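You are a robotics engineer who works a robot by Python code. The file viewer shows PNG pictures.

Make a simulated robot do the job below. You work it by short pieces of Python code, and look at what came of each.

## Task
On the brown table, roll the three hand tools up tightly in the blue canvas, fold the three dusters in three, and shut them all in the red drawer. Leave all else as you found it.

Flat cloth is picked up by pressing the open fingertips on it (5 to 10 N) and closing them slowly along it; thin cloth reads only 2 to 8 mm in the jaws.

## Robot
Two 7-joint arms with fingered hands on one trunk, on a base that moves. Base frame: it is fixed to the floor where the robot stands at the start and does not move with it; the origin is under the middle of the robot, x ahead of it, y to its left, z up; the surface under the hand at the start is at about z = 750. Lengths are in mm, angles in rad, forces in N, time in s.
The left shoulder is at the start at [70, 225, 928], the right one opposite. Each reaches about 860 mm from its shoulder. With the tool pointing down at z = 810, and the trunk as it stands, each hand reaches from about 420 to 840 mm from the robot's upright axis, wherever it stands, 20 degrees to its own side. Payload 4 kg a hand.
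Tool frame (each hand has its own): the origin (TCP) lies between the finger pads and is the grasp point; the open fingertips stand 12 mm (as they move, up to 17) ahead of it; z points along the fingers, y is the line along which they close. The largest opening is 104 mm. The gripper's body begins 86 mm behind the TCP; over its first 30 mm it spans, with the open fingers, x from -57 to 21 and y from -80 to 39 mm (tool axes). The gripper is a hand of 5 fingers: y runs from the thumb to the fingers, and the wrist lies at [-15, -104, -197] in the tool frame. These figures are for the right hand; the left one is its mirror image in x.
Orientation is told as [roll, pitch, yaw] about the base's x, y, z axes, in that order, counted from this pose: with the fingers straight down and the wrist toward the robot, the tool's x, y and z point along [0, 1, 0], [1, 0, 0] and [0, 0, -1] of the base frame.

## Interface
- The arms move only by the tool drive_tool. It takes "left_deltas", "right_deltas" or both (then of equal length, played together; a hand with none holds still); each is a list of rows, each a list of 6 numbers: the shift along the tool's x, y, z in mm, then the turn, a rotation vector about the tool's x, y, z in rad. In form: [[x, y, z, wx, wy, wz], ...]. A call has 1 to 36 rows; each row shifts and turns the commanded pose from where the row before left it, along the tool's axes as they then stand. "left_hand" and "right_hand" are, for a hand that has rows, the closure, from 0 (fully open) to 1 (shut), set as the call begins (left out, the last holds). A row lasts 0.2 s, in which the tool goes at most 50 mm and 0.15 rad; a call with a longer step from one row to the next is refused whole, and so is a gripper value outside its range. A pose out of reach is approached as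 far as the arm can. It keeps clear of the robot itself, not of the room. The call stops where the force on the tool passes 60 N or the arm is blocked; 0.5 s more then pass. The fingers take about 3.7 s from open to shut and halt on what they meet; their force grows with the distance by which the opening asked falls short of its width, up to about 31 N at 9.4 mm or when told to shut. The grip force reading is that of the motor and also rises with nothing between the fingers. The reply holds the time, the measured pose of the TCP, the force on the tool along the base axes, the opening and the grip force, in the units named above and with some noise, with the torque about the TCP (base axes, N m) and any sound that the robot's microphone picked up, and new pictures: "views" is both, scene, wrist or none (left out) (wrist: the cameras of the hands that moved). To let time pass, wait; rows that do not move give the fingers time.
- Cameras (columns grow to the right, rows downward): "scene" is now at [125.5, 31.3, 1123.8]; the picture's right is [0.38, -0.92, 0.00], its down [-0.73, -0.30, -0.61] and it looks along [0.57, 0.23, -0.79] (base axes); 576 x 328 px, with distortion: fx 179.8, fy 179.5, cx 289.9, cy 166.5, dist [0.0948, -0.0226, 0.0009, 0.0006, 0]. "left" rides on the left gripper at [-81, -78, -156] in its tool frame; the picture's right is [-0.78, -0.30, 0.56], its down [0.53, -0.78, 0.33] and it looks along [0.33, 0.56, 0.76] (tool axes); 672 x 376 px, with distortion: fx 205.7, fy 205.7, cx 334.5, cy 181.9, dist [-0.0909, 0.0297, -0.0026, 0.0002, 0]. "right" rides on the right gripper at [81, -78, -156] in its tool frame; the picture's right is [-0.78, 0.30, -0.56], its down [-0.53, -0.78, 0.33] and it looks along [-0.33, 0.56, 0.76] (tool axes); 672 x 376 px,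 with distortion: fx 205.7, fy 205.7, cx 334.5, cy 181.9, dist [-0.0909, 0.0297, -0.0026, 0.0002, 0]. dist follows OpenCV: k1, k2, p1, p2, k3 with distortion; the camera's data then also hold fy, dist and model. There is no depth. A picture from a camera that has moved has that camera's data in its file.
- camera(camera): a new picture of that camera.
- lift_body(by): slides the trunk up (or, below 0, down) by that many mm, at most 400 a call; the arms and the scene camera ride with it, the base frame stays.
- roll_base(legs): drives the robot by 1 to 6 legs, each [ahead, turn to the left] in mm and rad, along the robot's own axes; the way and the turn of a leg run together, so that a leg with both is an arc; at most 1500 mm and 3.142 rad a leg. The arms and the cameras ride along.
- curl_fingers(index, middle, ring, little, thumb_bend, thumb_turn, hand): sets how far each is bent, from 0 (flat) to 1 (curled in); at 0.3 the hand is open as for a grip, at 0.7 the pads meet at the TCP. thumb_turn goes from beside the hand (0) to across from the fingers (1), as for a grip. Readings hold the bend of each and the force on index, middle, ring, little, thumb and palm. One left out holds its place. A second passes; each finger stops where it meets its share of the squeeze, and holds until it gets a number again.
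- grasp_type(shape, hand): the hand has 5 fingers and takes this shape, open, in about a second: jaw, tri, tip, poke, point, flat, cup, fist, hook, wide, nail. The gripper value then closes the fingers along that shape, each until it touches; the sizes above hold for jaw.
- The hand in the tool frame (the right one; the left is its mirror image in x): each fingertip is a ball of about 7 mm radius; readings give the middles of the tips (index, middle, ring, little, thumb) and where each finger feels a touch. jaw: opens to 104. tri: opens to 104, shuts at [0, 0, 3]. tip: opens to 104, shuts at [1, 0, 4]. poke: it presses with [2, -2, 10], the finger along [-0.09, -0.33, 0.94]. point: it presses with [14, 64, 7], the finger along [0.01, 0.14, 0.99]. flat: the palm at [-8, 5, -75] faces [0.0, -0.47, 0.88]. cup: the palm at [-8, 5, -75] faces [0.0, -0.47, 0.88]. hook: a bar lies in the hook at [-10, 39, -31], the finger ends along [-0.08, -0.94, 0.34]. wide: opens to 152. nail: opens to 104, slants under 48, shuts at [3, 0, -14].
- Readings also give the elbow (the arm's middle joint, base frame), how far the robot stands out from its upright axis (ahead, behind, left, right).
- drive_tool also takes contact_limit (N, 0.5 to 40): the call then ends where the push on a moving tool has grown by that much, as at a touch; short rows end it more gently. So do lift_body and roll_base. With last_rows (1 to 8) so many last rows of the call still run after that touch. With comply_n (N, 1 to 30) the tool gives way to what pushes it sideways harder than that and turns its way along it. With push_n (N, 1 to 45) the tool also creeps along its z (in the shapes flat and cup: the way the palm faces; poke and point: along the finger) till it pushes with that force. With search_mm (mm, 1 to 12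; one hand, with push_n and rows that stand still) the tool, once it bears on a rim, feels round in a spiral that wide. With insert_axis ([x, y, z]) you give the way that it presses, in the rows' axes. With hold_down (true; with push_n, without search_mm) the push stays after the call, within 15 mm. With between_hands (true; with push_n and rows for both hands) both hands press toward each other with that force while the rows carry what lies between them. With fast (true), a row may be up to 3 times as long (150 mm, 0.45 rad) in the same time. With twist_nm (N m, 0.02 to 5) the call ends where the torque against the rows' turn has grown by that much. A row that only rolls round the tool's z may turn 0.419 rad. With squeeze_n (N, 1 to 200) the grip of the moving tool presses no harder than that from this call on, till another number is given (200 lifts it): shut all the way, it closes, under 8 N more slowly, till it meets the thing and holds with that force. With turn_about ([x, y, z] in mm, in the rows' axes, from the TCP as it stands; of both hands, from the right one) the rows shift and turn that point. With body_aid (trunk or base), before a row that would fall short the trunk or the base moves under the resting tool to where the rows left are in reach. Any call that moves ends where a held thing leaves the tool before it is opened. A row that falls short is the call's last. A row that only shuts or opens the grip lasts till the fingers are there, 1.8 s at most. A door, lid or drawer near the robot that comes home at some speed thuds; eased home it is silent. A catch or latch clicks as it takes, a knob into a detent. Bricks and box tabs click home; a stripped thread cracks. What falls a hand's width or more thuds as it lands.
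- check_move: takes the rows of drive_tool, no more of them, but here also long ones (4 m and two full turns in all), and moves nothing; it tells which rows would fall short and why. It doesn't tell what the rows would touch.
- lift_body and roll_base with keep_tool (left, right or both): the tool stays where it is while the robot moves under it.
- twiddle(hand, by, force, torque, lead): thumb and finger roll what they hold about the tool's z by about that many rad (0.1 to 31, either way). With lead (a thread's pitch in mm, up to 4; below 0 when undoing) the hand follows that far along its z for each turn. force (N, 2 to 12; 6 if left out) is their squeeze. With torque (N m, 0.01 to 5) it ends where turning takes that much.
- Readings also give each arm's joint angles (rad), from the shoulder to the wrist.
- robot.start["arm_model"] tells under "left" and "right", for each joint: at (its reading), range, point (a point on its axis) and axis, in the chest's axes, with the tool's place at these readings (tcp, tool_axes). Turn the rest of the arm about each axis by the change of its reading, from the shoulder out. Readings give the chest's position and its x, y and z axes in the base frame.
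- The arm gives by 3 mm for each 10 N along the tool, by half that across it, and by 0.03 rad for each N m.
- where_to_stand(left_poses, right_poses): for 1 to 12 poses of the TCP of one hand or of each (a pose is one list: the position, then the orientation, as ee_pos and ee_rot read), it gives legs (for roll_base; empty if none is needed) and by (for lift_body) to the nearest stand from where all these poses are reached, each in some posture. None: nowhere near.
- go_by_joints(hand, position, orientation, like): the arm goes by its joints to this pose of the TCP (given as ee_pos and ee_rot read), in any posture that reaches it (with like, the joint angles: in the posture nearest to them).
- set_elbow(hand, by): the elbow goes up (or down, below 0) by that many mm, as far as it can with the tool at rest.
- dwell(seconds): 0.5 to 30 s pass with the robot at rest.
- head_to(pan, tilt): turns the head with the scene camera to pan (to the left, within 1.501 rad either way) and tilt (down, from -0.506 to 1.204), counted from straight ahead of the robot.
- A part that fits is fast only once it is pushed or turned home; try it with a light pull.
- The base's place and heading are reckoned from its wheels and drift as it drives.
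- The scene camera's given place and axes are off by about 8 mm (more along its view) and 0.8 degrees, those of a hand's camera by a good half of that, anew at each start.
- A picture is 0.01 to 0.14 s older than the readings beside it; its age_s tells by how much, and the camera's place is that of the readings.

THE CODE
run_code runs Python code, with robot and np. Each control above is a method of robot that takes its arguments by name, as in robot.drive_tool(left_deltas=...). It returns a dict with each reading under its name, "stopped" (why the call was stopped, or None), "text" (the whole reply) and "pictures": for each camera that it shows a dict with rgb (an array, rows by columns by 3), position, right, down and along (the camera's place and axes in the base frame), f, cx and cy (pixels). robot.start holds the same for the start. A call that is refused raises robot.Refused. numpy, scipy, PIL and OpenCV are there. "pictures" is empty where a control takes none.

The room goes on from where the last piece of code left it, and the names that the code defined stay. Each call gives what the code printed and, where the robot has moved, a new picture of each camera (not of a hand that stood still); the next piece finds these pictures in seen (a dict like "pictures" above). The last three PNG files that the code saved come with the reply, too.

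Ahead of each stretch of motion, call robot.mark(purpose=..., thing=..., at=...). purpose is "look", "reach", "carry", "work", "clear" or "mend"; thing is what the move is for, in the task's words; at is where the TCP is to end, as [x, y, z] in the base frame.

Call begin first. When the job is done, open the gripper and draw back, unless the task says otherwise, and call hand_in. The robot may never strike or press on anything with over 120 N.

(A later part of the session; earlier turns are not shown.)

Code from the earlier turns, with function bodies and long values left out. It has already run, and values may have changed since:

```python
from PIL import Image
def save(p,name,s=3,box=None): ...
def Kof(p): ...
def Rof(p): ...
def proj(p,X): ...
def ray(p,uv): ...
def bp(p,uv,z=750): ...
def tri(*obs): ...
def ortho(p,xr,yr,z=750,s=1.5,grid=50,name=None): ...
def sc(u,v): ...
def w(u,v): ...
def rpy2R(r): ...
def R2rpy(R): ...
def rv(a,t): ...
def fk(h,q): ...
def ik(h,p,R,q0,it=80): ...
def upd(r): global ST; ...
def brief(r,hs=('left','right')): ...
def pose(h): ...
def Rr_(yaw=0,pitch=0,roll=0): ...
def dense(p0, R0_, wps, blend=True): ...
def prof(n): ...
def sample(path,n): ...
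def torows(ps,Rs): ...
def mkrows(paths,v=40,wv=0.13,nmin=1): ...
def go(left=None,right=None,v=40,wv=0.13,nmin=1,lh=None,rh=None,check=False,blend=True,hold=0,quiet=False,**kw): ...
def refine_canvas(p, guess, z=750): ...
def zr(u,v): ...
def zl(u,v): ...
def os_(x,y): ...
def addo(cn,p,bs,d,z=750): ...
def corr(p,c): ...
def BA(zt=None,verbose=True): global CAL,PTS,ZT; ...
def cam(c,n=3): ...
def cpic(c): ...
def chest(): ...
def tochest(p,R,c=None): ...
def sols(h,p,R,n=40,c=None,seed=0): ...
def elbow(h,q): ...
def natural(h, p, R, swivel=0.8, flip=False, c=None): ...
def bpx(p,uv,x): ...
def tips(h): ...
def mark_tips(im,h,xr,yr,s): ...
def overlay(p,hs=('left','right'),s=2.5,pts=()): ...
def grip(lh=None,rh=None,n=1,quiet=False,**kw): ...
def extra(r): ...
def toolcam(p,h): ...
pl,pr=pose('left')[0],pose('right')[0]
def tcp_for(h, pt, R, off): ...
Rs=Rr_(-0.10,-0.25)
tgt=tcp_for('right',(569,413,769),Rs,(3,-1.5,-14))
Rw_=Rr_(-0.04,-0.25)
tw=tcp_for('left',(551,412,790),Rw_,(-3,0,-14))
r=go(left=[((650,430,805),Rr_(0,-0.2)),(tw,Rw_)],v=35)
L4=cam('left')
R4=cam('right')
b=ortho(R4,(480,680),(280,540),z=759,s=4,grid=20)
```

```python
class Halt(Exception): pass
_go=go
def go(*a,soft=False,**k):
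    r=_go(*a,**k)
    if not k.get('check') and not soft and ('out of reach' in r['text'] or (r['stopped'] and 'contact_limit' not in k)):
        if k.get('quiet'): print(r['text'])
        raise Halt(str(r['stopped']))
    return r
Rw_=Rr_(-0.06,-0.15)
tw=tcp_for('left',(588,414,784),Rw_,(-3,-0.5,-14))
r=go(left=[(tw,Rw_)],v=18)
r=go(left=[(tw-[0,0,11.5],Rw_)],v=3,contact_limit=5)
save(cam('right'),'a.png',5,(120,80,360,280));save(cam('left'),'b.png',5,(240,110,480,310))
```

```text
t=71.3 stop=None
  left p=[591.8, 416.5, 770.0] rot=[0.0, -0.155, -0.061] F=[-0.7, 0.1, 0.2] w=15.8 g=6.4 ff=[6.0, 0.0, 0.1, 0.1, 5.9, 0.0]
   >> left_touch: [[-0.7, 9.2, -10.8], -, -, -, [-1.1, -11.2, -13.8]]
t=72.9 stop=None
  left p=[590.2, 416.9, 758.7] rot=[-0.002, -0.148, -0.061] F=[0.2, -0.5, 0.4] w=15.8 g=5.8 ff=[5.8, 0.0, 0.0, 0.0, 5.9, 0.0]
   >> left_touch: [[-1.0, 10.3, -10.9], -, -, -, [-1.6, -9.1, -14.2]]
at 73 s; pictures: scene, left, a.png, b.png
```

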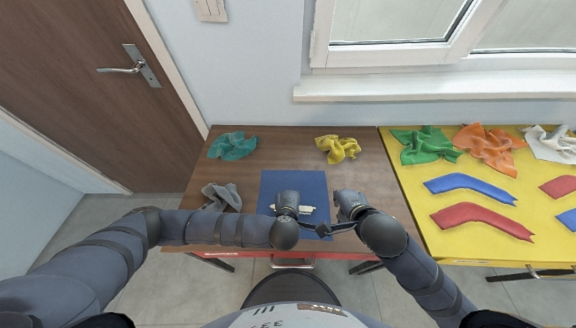

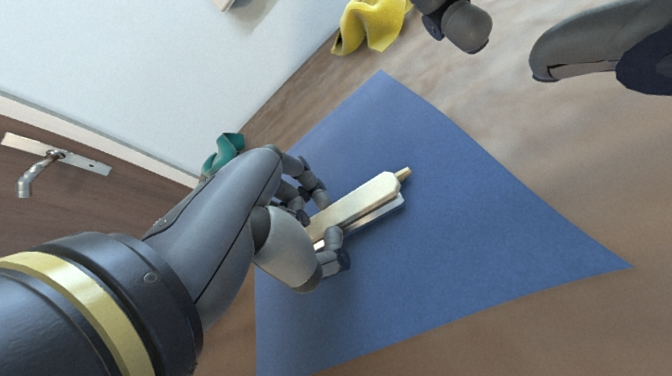

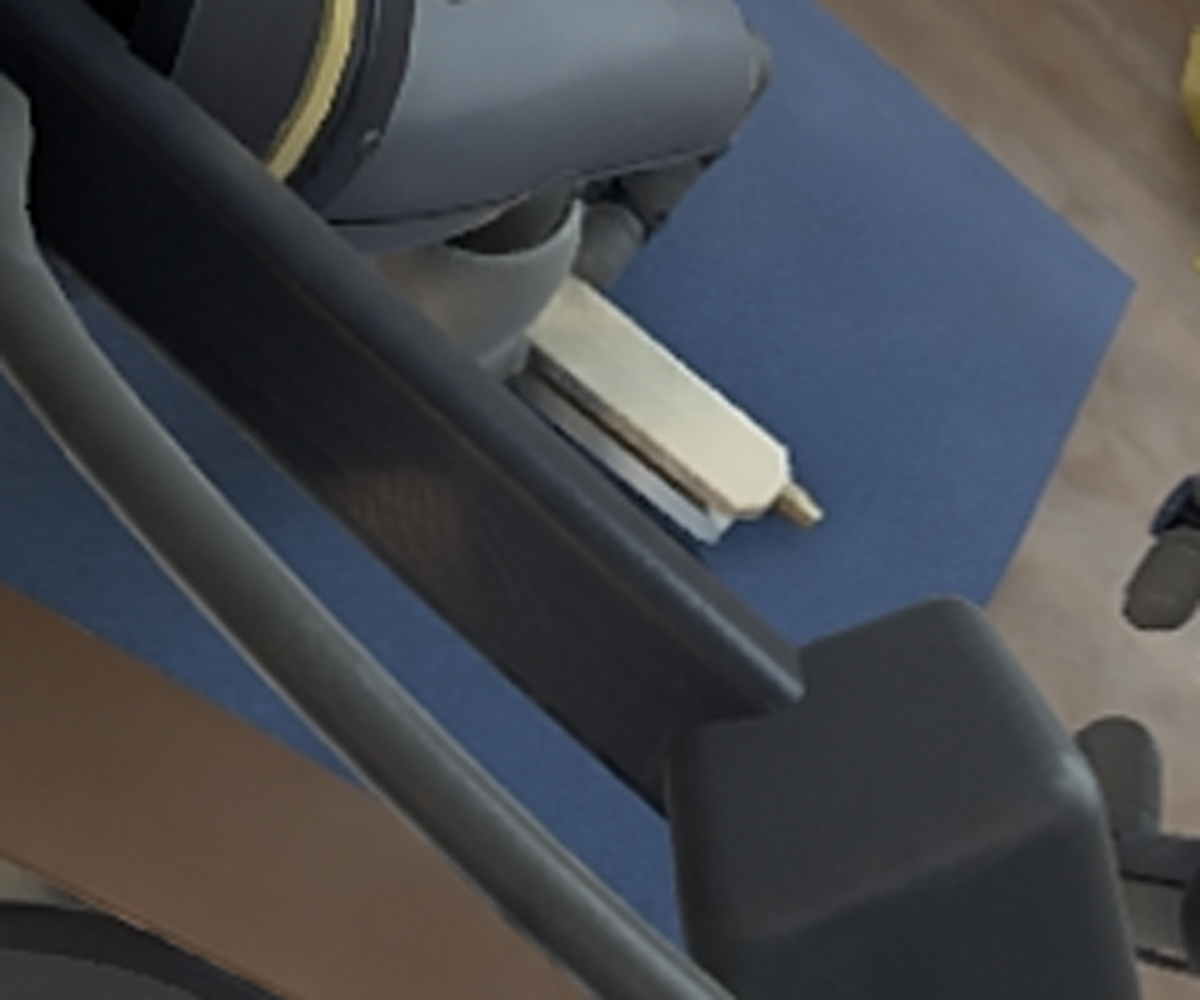

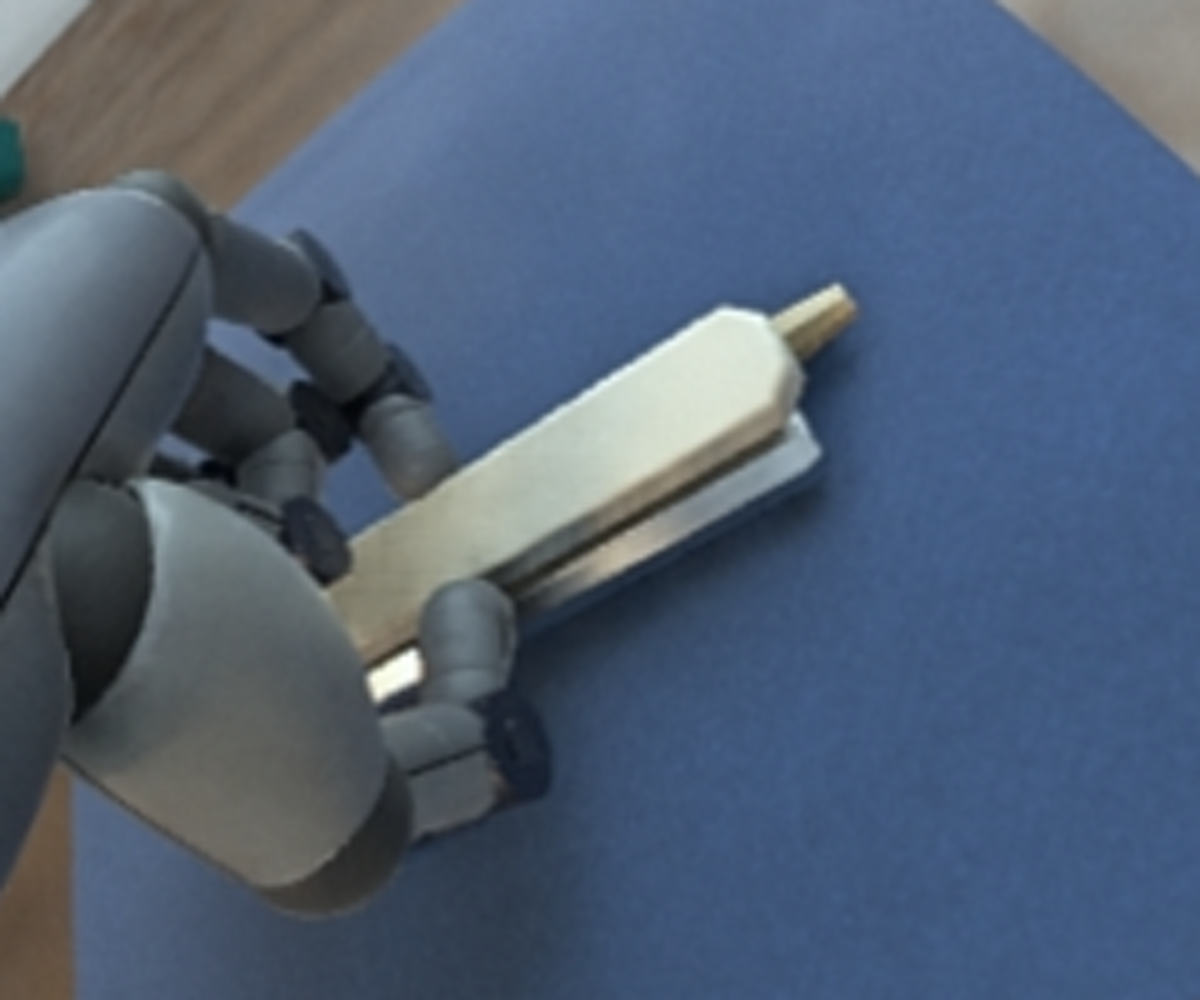

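```python
robot.mark(purpose='clear',thing='white hand tool',at=[590,540,815])
r=grip(lh=0.72,n=3,quiet=True)
r=go(left=[(pose('left')[0]+[0,0,30],None),((592,470,812),Rr_(-0.12,-0.05)),((592,535,815),Rr_(-0.15,0))],v=35)
robot.mark(purpose='reach',thing='blue canvas',at=[510,317,800])
r=upd(robot.roll_base(legs=[[-85,0]]));print(r['robot x, y, heading'])
upd(robot.grasp_type(shape='tri',hand='left'));r=upd(robot.grasp_type(shape='tri',hand='right'));print(r['left_fingertips'],r['right_fingertips']);brief(r)
L4=cam('left');R4=cam('right')
ortho(L4,(460,780),(260,580),z=752,s=3,grid=20,name='a.png');ortho(R4,(460,780),(260,580),z=752,s=3,grid=20,name='b.png');
```

```text
t=76.4 stop=None
  left p=[591.7, 535.0, 815.7] rot=[-0.002, -0.002, -0.147] F=[0.5, -0.6, -0.8] w=28.2 g=0.0 ff=[0.0, 0.0, 0.0, 0.1, 0.0, 0.0]
[121.3, 413.9, 0.02]
[[-8.1, 59.1, 3.0], [8.7, 58.6, 4.1], [24.4, -7.3, -55.8], [36.7, -7.1, -61.8], [0.3, -60.4, 2.2]] [[6.3, 57.5, 3.3], [-7.8, 52.5, 4.5], [-24.8, -7.3, -55.2], [-36.3, -7.8, -62.1], [0.7, -57.3, 2.1]]
t=79.6 stop=None
  left p=[508.4, 533.6, 815.2] rot=[-0.002, 0.0, -0.143] F=[1.6, -0.9, 0.2] w=98.0 g=0.0 ff=[0.0, 0.0, 0.1, 0.0, 0.1, 0.1]
  right p=[470.7, 280.7, 825.0] rot=[-0.002, -0.065, 0.075] F=[-1.3, -1.2, -1.2] w=97.7 g=0.0 ff=[0.0, 0.0, 0.0, 0.1, 0.0, 0.1]
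at 80 s; pictures: scene, right, left, a.png, b.png
```

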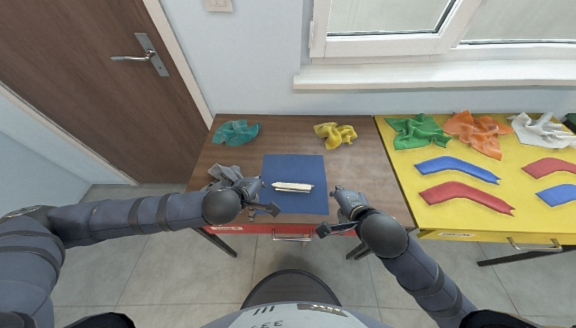

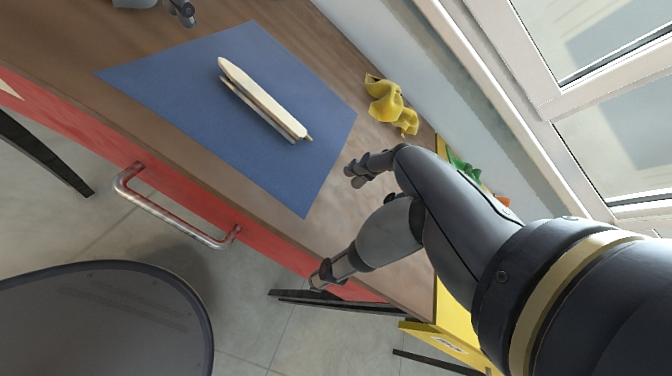

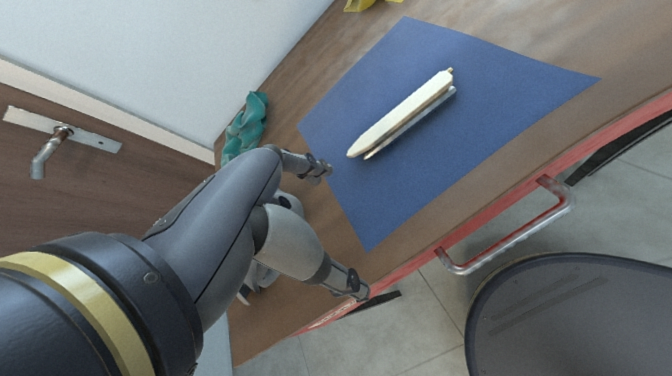

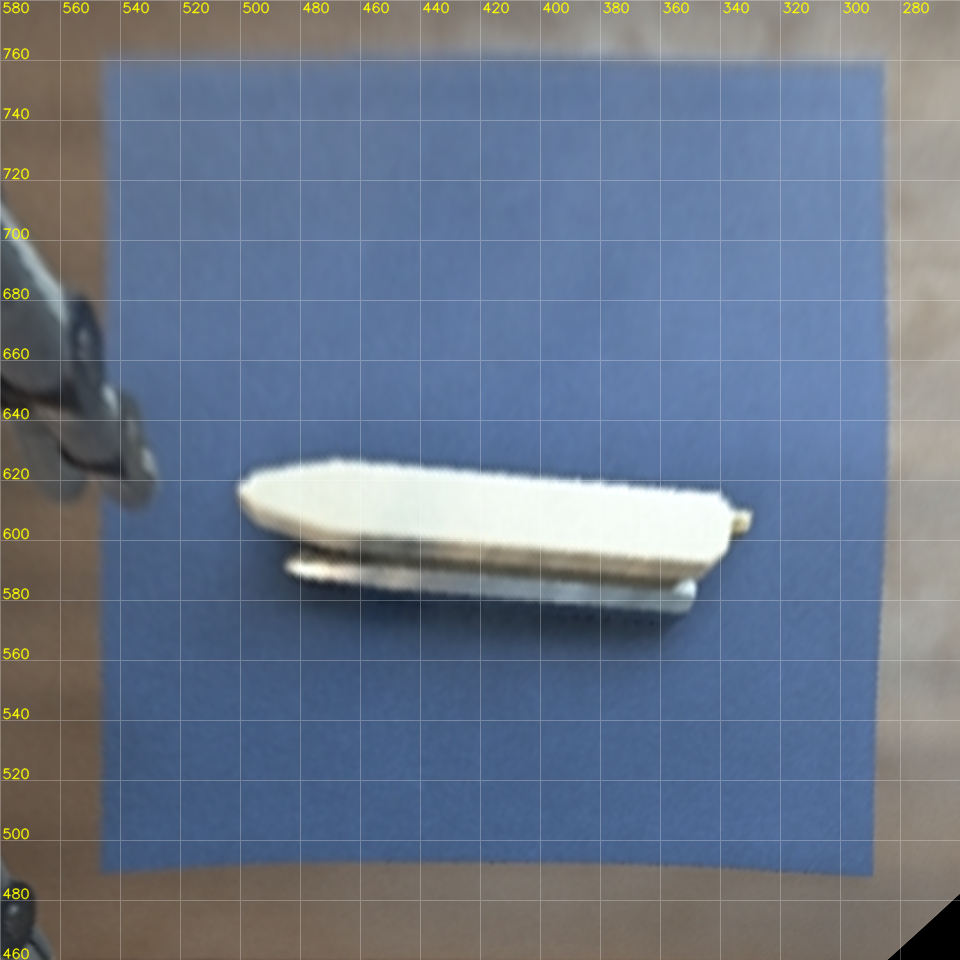

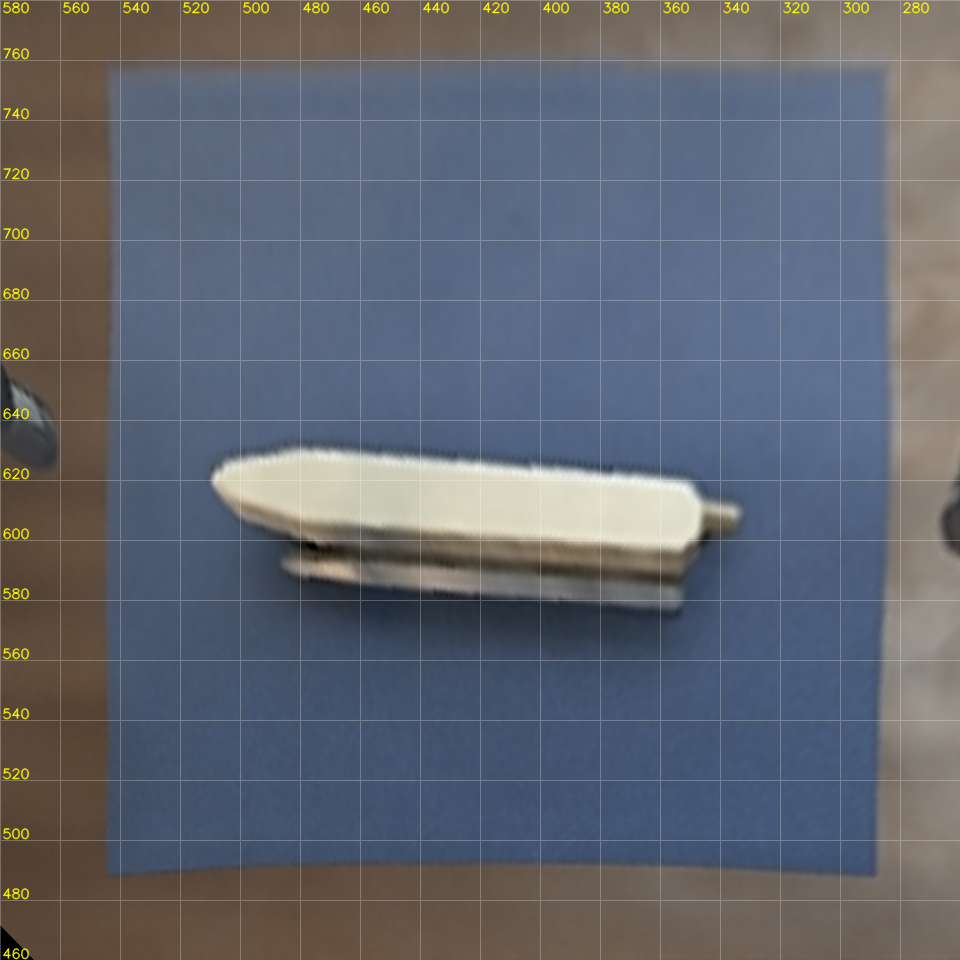

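```python
robot.mark(purpose='reach',thing='blue canvas',at=[514,317,763])
RL,RR=Rr_(-0.15),Rr_(0.15)
Lw=[((514,518,785),RL),((514,516,768),RL)];Rw=[((512,312,790),RR),((514,317,768),RR)]
c=go(left=Lw,right=Rw,check=True)
r=go(left=Lw,right=Rw,lh=0.76,rh=0.76,v=10,hold=4)
print(tips('left').round(1),tips('right').round(1))
r=go(left=[((514,516,763.5),RL)],right=[((514,317,763.5),RR)],v=3,hold=6,push_n=6)
print(tips('left').round(1),tips('right').round(1))
```

```text
3 rows: every row is in reach
left fingertips at the last pose, as now bent (base frame): [[571.0, 498.0, 765.0], [574.0, 516.0, 764.0], [511.0, 542.0, 824.0], [512.0, 554.0, 830.0], [455.0, 525.0, 766.0]]
right fingertips at the last pose, as now bent (base frame): [[570.0, 332.0, 765.0], [567.0, 317.0, 763.0], [511.0, 291.0, 823.0], [511.0, 280.0, 830.0], [456.0, 309.0, 766.0]]
t=83.0 stop=None
  left p=[513.8, 515.6, 768.4] rot=[-0.002, 0.0, -0.154] F=[1.4, -0.2, 0.3] w=26.4 g=0.0 ff=[0.0, 0.0, 0.0, 0.0, 0.0, 0.0]
  right p=[514.0, 317.0, 768.2] rot=[0.0, 0.002, 0.147] F=[-0.2, -1.3, 1.5] w=24.8 g=0.1 ff=[0.0, 0.0, 0.0, 0.1, 0.1, 0.0]
   >> left_mean force: [1.4, -0.15, 0.18]
   >> right_mean force: [-0.11, -1.44, 1.27]
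[[530.5 503.4 764.9]
 [534.9 521.5 764.8]
 [510.6 541.7 822.9]
 [510.5 552.6 830.4]
 [493.2 517.9 765.5]] [[532.2 328.2 764.5]
 [535.  310.4 764. ]
 [510.5 291.4 823.4]
 [511.7 279.9 829.6]
 [492.8 313.7 764.6]]
t=85.1 stop=None
  left p=[514.8, 516.0, 761.8] rot=[0.002, -0.007, -0.147] F=[1.0, 1.5, 5.3] w=20.8 g=1.0 ff=[0.0, 0.0, 0.1, 0.0, 0.6, 0.1]
  right p=[513.5, 317.2, 761.8] rot=[0.0, 0.0, 0.154] F=[-1.1, -1.5, 4.8] w=24.2 g=0.0 ff=[0.0, 0.0, 0.0, 0.0, 0.0, 0.0]
   >> left_mean force: [0.56, 0.09, 6.22]
   >> left_touch: [-, -, -, -, [-4.1, -19.6, 12.1]]
   >> right_mean force: [-1.59, -0.82, 4.87]
[[529.1 504.7 758.3]
 [532.2 522.8 757.4]
 [511.1 540.5 821.1]
 [511.9 553.  826.7]
 [498.7 518.1 759.4]] [[531.6 328.5 758.1]
 [534.5 310.8 757.6]
 [510.1 291.6 817. ]
 [511.4 280.  823.2]
 [492.3 313.7 758.2]]
at 85 s; pictures: scene, right, left
```

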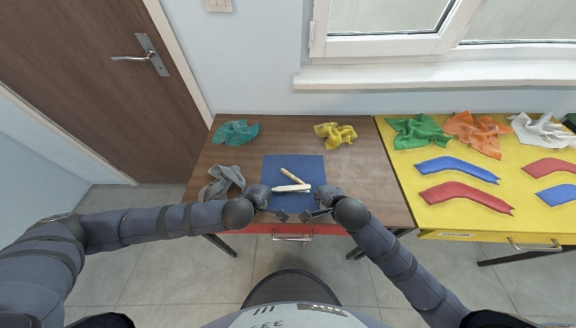

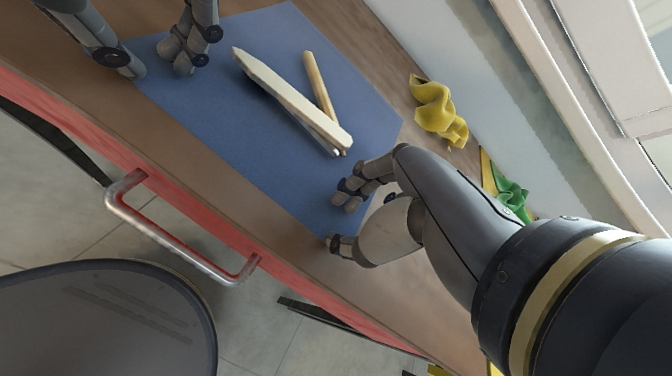

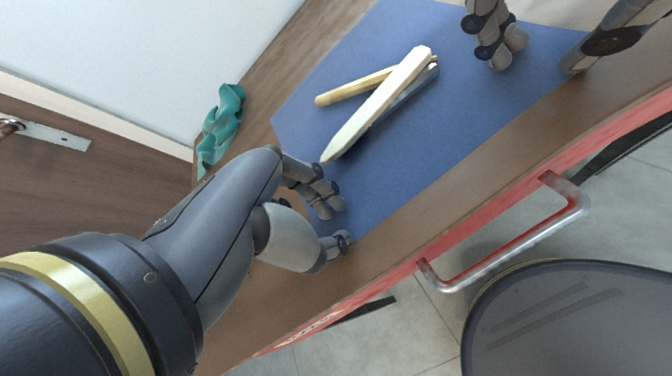

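```python
L4=cam('left');R4=cam('right')
ortho(L4,(460,780),(260,580),z=759,s=3,grid=20,name='a.png');ortho(R4,(460,780),(260,580),z=759,s=3,grid=20,name='b.png');
Image.fromarray(np.vstack([overlay(R4,s=4)[0:1150,300:1900],overlay(L4,s=4)[0:1150,900:2500]])).save('c.png')
```

```text
at 85 s; pictures: a.png, b.png
```

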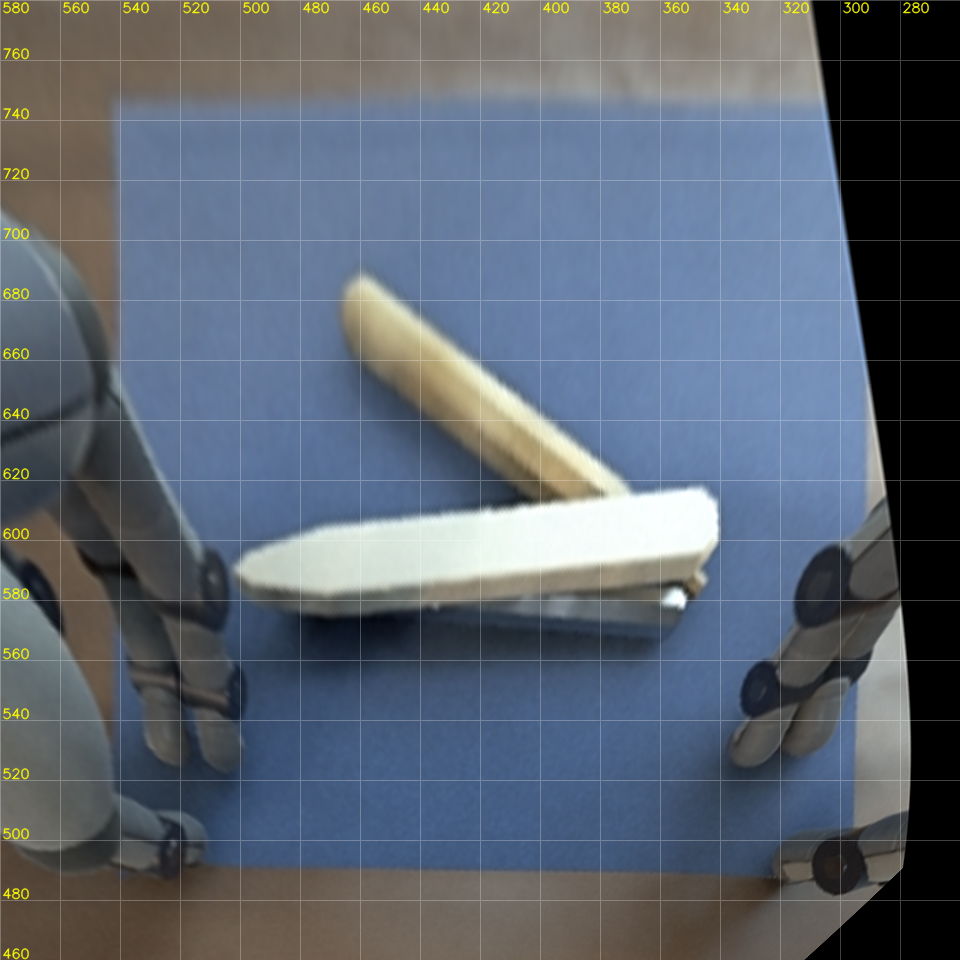

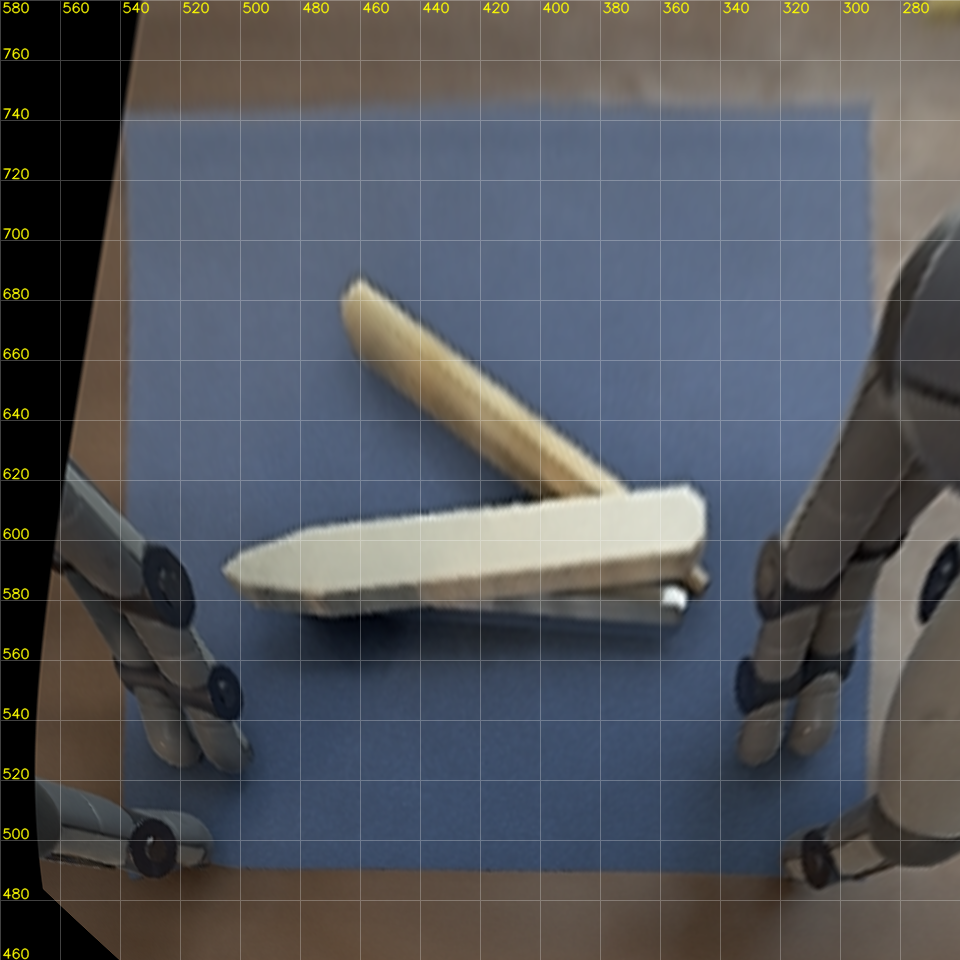

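```python
robot.mark(purpose='mend',thing='hand tools',at=[587,440,765])
Ra=Rr_(-0.12)
Lw=[((516,516,792),None),((570,476,806),Ra),((620,437,798),Ra)]
go(left=Lw+[((620,437,765),Ra),((587,440,765),Ra)],check=True)
r=go(left=[((515,516,790),None)],v=15,quiet=True)
r=go(left=Lw[1:],lh=0.0,v=14,hold=5)
print(tips('left').round(1))
L4=cam('left');Image.fromarray(mark_tips(ortho(L4,(460,780),(260,580),z=759,s=3,grid=20),'left',(460,780),(260,580),3)).save('a.png')
```

```text
9 rows: every row is in reach
left fingertips at the last pose, as now bent (base frame): [[601.0, 430.0, 758.0], [603.0, 447.0, 758.0], [583.0, 465.0, 821.0], [583.0, 477.0, 827.0], [570.0, 442.0, 760.0]]
t=89.6 stop=None
  left p=[620.2, 437.7, 797.9] rot=[0.002, 0.007, -0.119] F=[1.0, 0.1, -0.8] w=95.8 g=0.2 ff=[0.1, 0.0, 0.0, 0.0, 0.0, 0.1]
   >> left_mean force: [0.92, 0.17, -0.82]
   >> right_mean force: [-0.44, -0.84, 5.71]
[[677.4 422.5 794.5]
 [679.8 439.8 793.4]
 [616.9 463.8 853.2]
 [616.9 475.2 860.3]
 [560.5 444.3 797.4]]
at 91 s; pictures: scene, left, a.png
```

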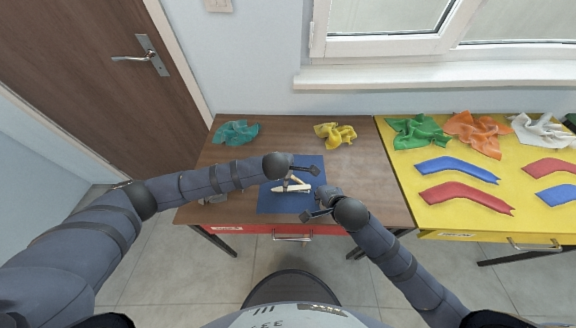

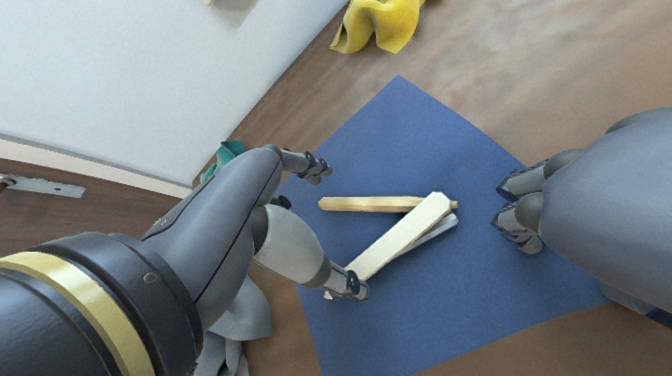

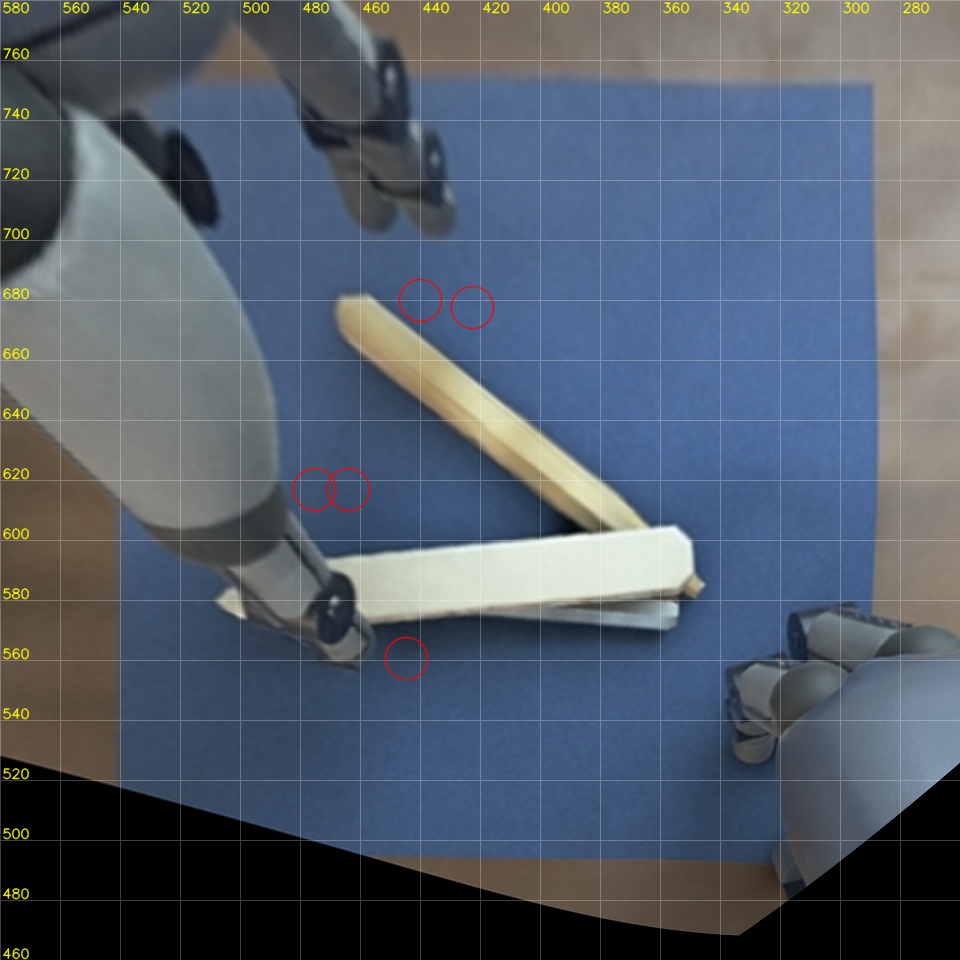

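```python
r=go(left=[((618.5,437,766),Ra)],v=10,quiet=True)
r=go(left=[((588,442,765.5),Rr_(-0.08))],v=6)
r=grip(lh=0.62,n=12,squeeze_n=4)
L4=cam('left');R4=cam('right');Image.fromarray(mark_tips(ortho(L4,(460,780),(260,580),z=759,s=3,grid=20),'left',(460,780),(260,580),3)).save('a.png')
save(R4,'b.png',5,(160,0,420,220))
```

```text
t=96.5 stop=None
  left p=[588.6, 441.9, 765.4] rot=[0.0, -0.003, -0.08] F=[0.7, -1.8, 0.5] w=95.8 g=0.0 ff=[0.1, 0.1, 0.0, 0.0, 0.0, 0.0]
t=101.0 stop=None
  left p=[588.8, 441.8, 765.6] rot=[0.0, -0.003, -0.08] F=[0.8, -1.8, 0.7] w=40.3 g=0.1 ff=[0.0, 0.0, 0.1, 0.0, 0.0, 0.1]
   >> left_mean force: [0.84, -1.78, 0.68]
   >> right_mean force: [-0.4, -0.8, 4.71]
at 101 s; pictures: scene, right, left, a.png, b.png
```

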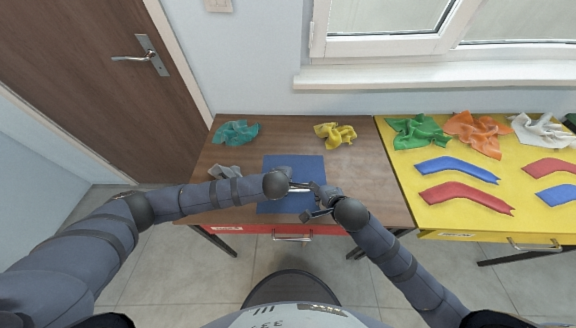

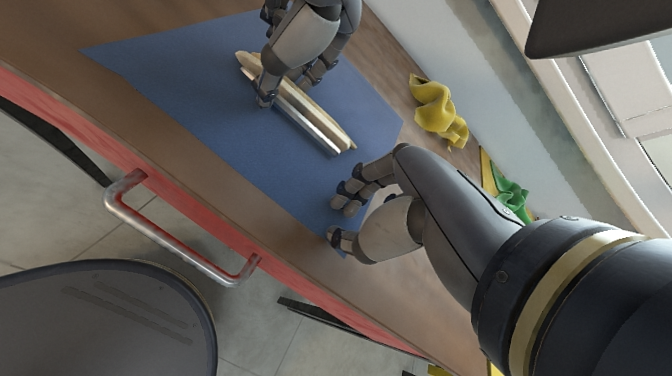

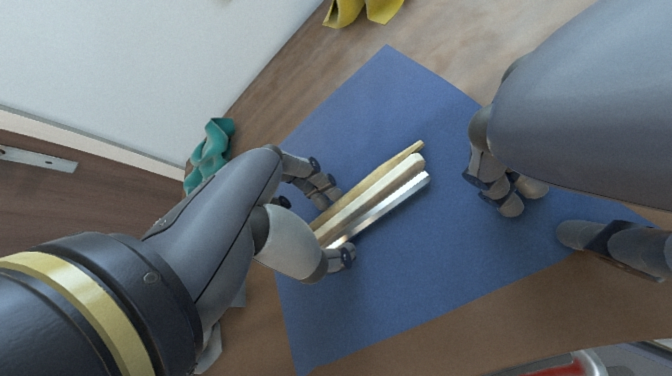

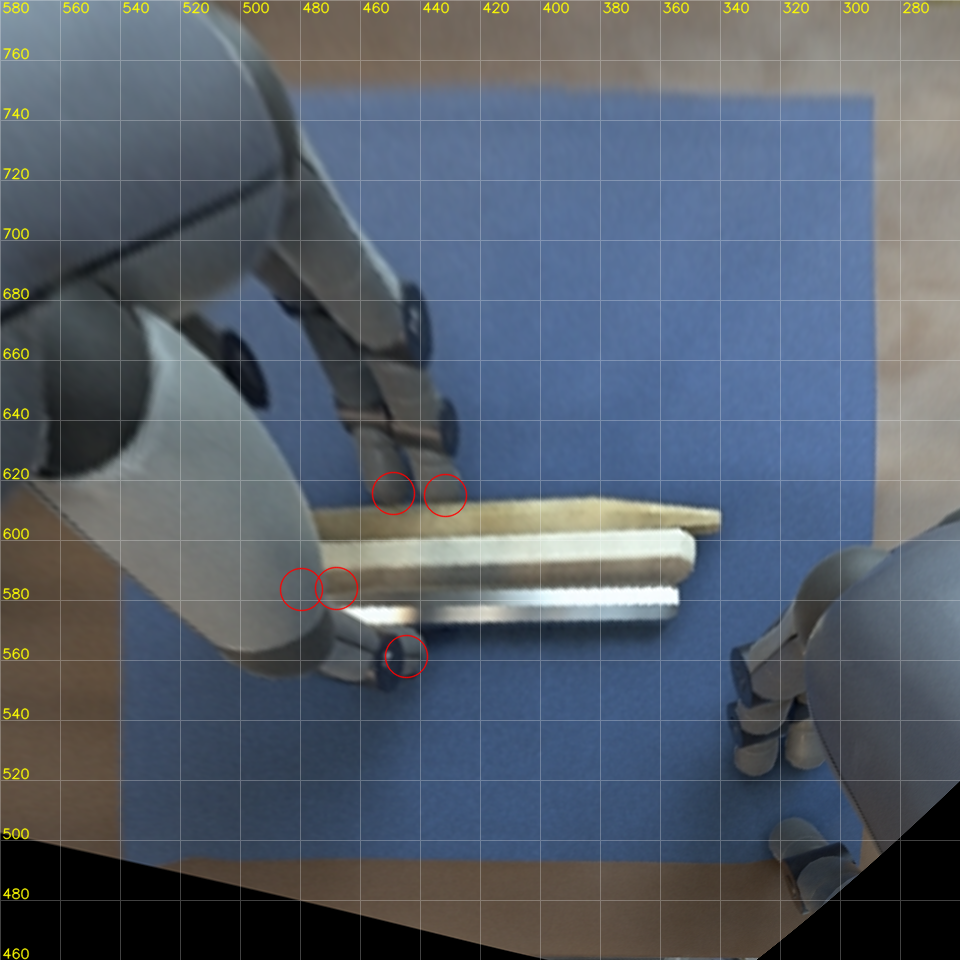

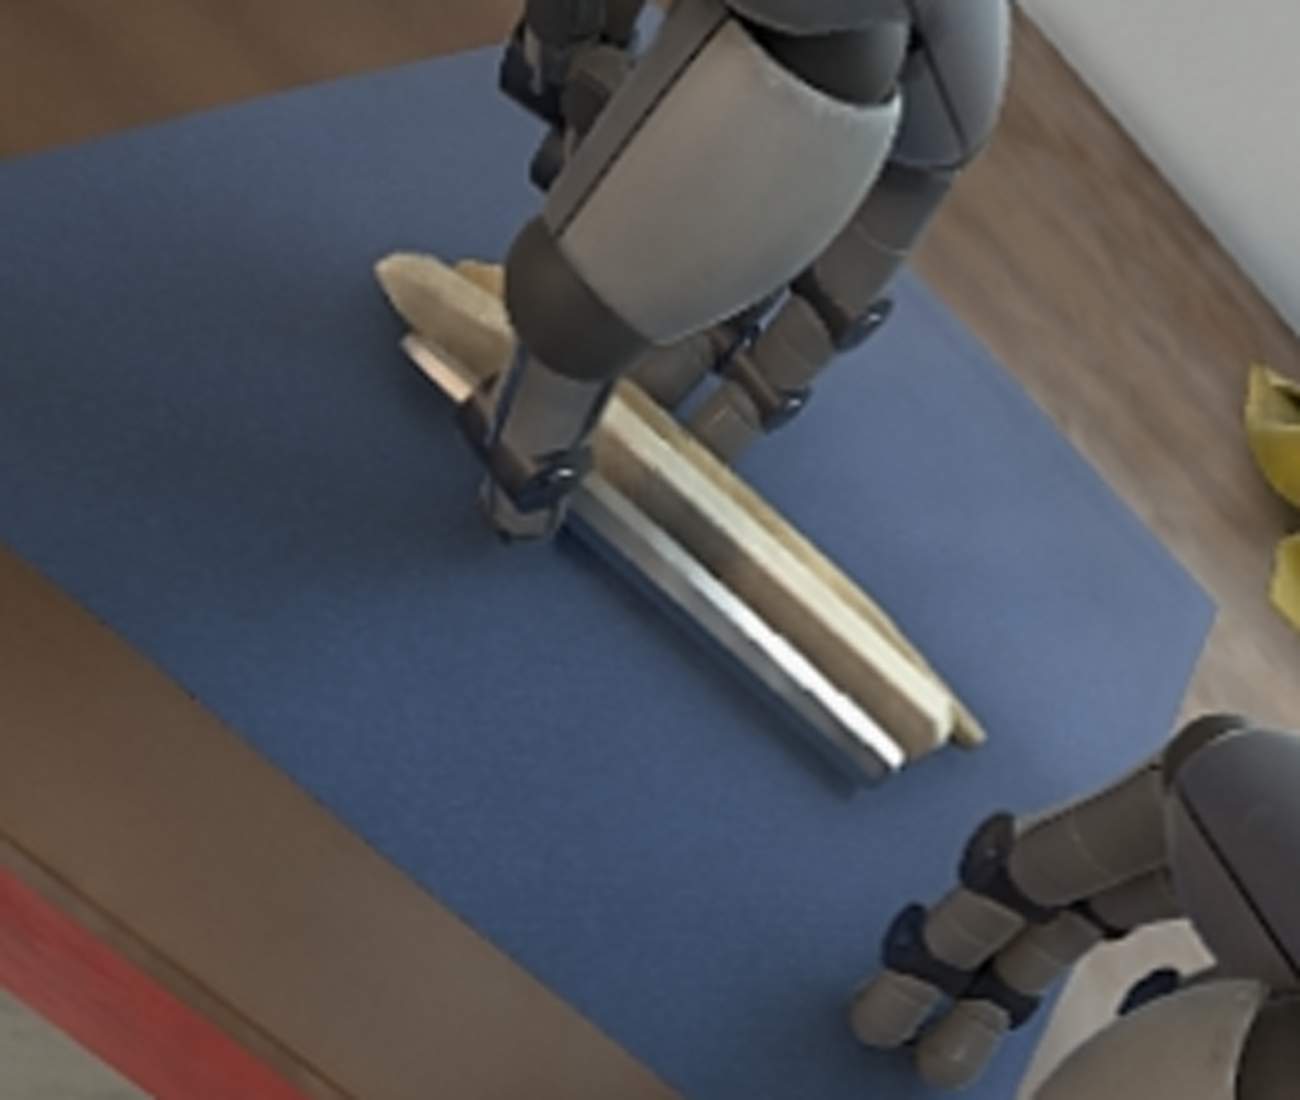

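```python
robot.mark(purpose='reach',thing='blue canvas',at=[514,516,762])
r=go(left=[((590,442,797),None)],lh=0.55,v=10,quiet=True,squeeze_n=200)
r=go(left=[((550,485,806),None),((513,517,788),RL)],lh=0.76,v=22,quiet=True)
r=go(left=[((513,517,766),RL)],v=10,quiet=True)
r=go(left=[((513,517,763),RL)],right=[(pose('right')[0],None)],v=3,hold=6,push_n=6)
print(tips('left').round(1),tips('right').round(1))
L4=cam('left');R4=cam('right')
Image.fromarray(mark_tips(ortho(L4,(460,660),(260,580),z=752,s=3,grid=20),'left',(460,660),(260,580),3)).save('a.png')
Image.fromarray(mark_tips(ortho(R4,(460,660),(260,580),z=752,s=3,grid=20),'right',(460,660),(260,580),3)).save('b.png')
```

```text
t=107.5 stop=None
  left p=[513.2, 516.4, 762.1] rot=[-0.007, -0.005, -0.152] F=[0.4, 0.1, 4.6] w=26.0 g=0.0 ff=[0.0, 0.0, 0.0, 0.0, 0.7, 0.0]
  right p=[513.8, 317.4, 761.4] rot=[0.0, 0.0, 0.154] F=[-1.2, -1.2, 7.3] w=16.4 g=0.2 ff=[0.0, 0.1, 0.1, 0.1, 1.2, 0.0]
   >> left_mean force: [-0.06, 0.97, 6.58]
   >> left_touch: [-, -, -, -, [-2.8, -23.5, 11.2]]
   >> right_mean force: [-0.01, -1.36, 6.12]
   >> right_touch: [-, -, -, -, [3.5, -18.0, 12.1]]
[[530.2 504.9 758.6]
 [534.2 522.  758.6]
 [510.1 543.2 817.1]
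 [510.2 553.2 823.6]
 [494.3 519.6 758.5]] [[527.9 327.2 757.5]
 [530.  310.6 757.6]
 [511.2 291.3 818. ]
 [512.1 280.3 824.6]
 [499.3 314.7 758.3]]
at 107 s; pictures: scene, left, a.png, b.png
```

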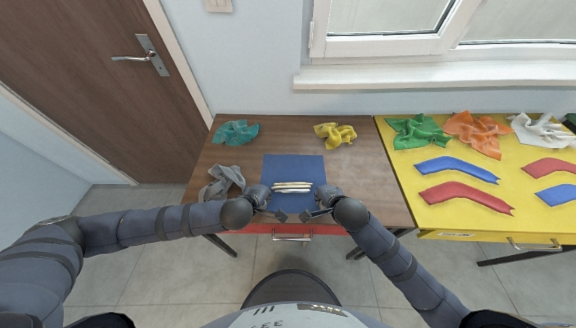

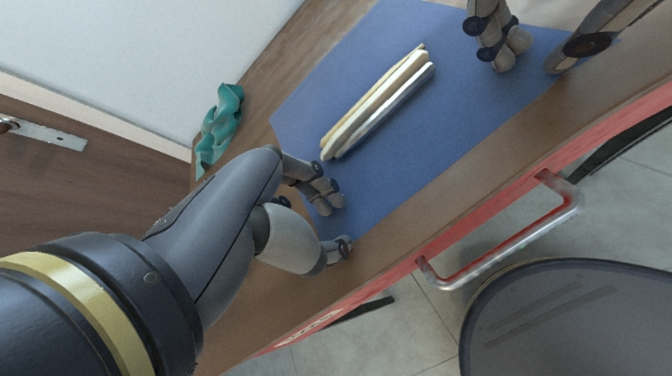

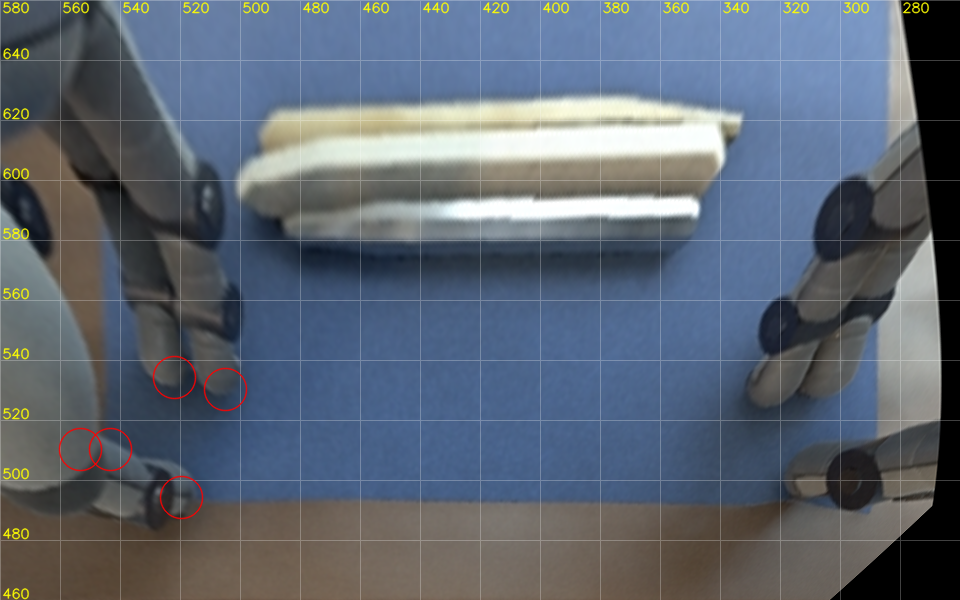

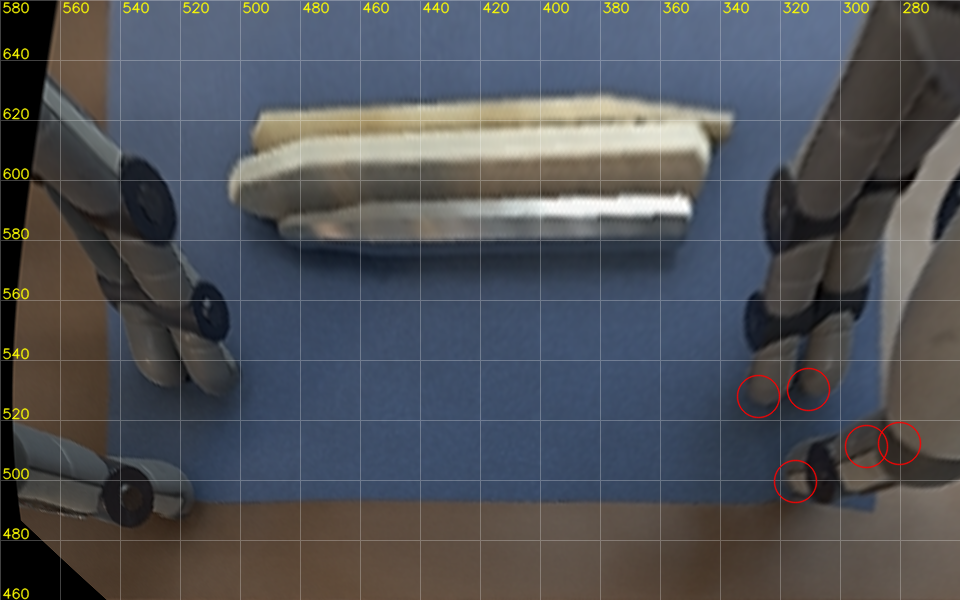

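```python
pl,pr=pose('left')[0],pose('right')[0]
r=go(left=[(pl+[4,0,0],None)],right=[(pr+[3,0,0],None)],nmin=7,hold=3,lh=1,rh=1,push_n=6,squeeze_n=7.5)
print(tips('left').round(1)[[0,1,4]],tips('right').round(1)[[0,1,4]])
L4=cam('left');R4=cam('right')
save(L4,'a.png',4,(240,0,640,300));save(R4,'b.png',4,(50,0,450,300))
```

```text
t=111.3 stop=None
  left p=[515.8, 516.4, 762.5] rot=[-0.007, -0.003, -0.154] F=[-1.3, -1.0, 6.2] w=0.0 g=7.7 ff=[0.1, 0.0, 0.1, 0.0, 16.8, 0.1]
  right p=[516.4, 317.6, 760.0] rot=[0.004, -0.005, 0.154] F=[-1.2, -0.6, 6.3] w=5.0 g=7.3 ff=[0.0, 0.1, 0.1, 0.0, 0.1, 0.0]
   >> left_mean force: [-1.27, -0.97, 6.3]
   >> left_touch: [-, -, -, -, [-0.5, -3.6, 7.6]]
   >> right_mean force: [-0.91, -0.47, 5.8]
[[514.8 506.7 758.1]
 [515.8 525.  758.4]
 [512.3 516.9 758.4]] [[519.5 327.1 757.4]
 [522.1 309.  757.1]
 [513.3 317.6 759.6]]
at 111 s; pictures: scene, right, left, a.png, b.png
```

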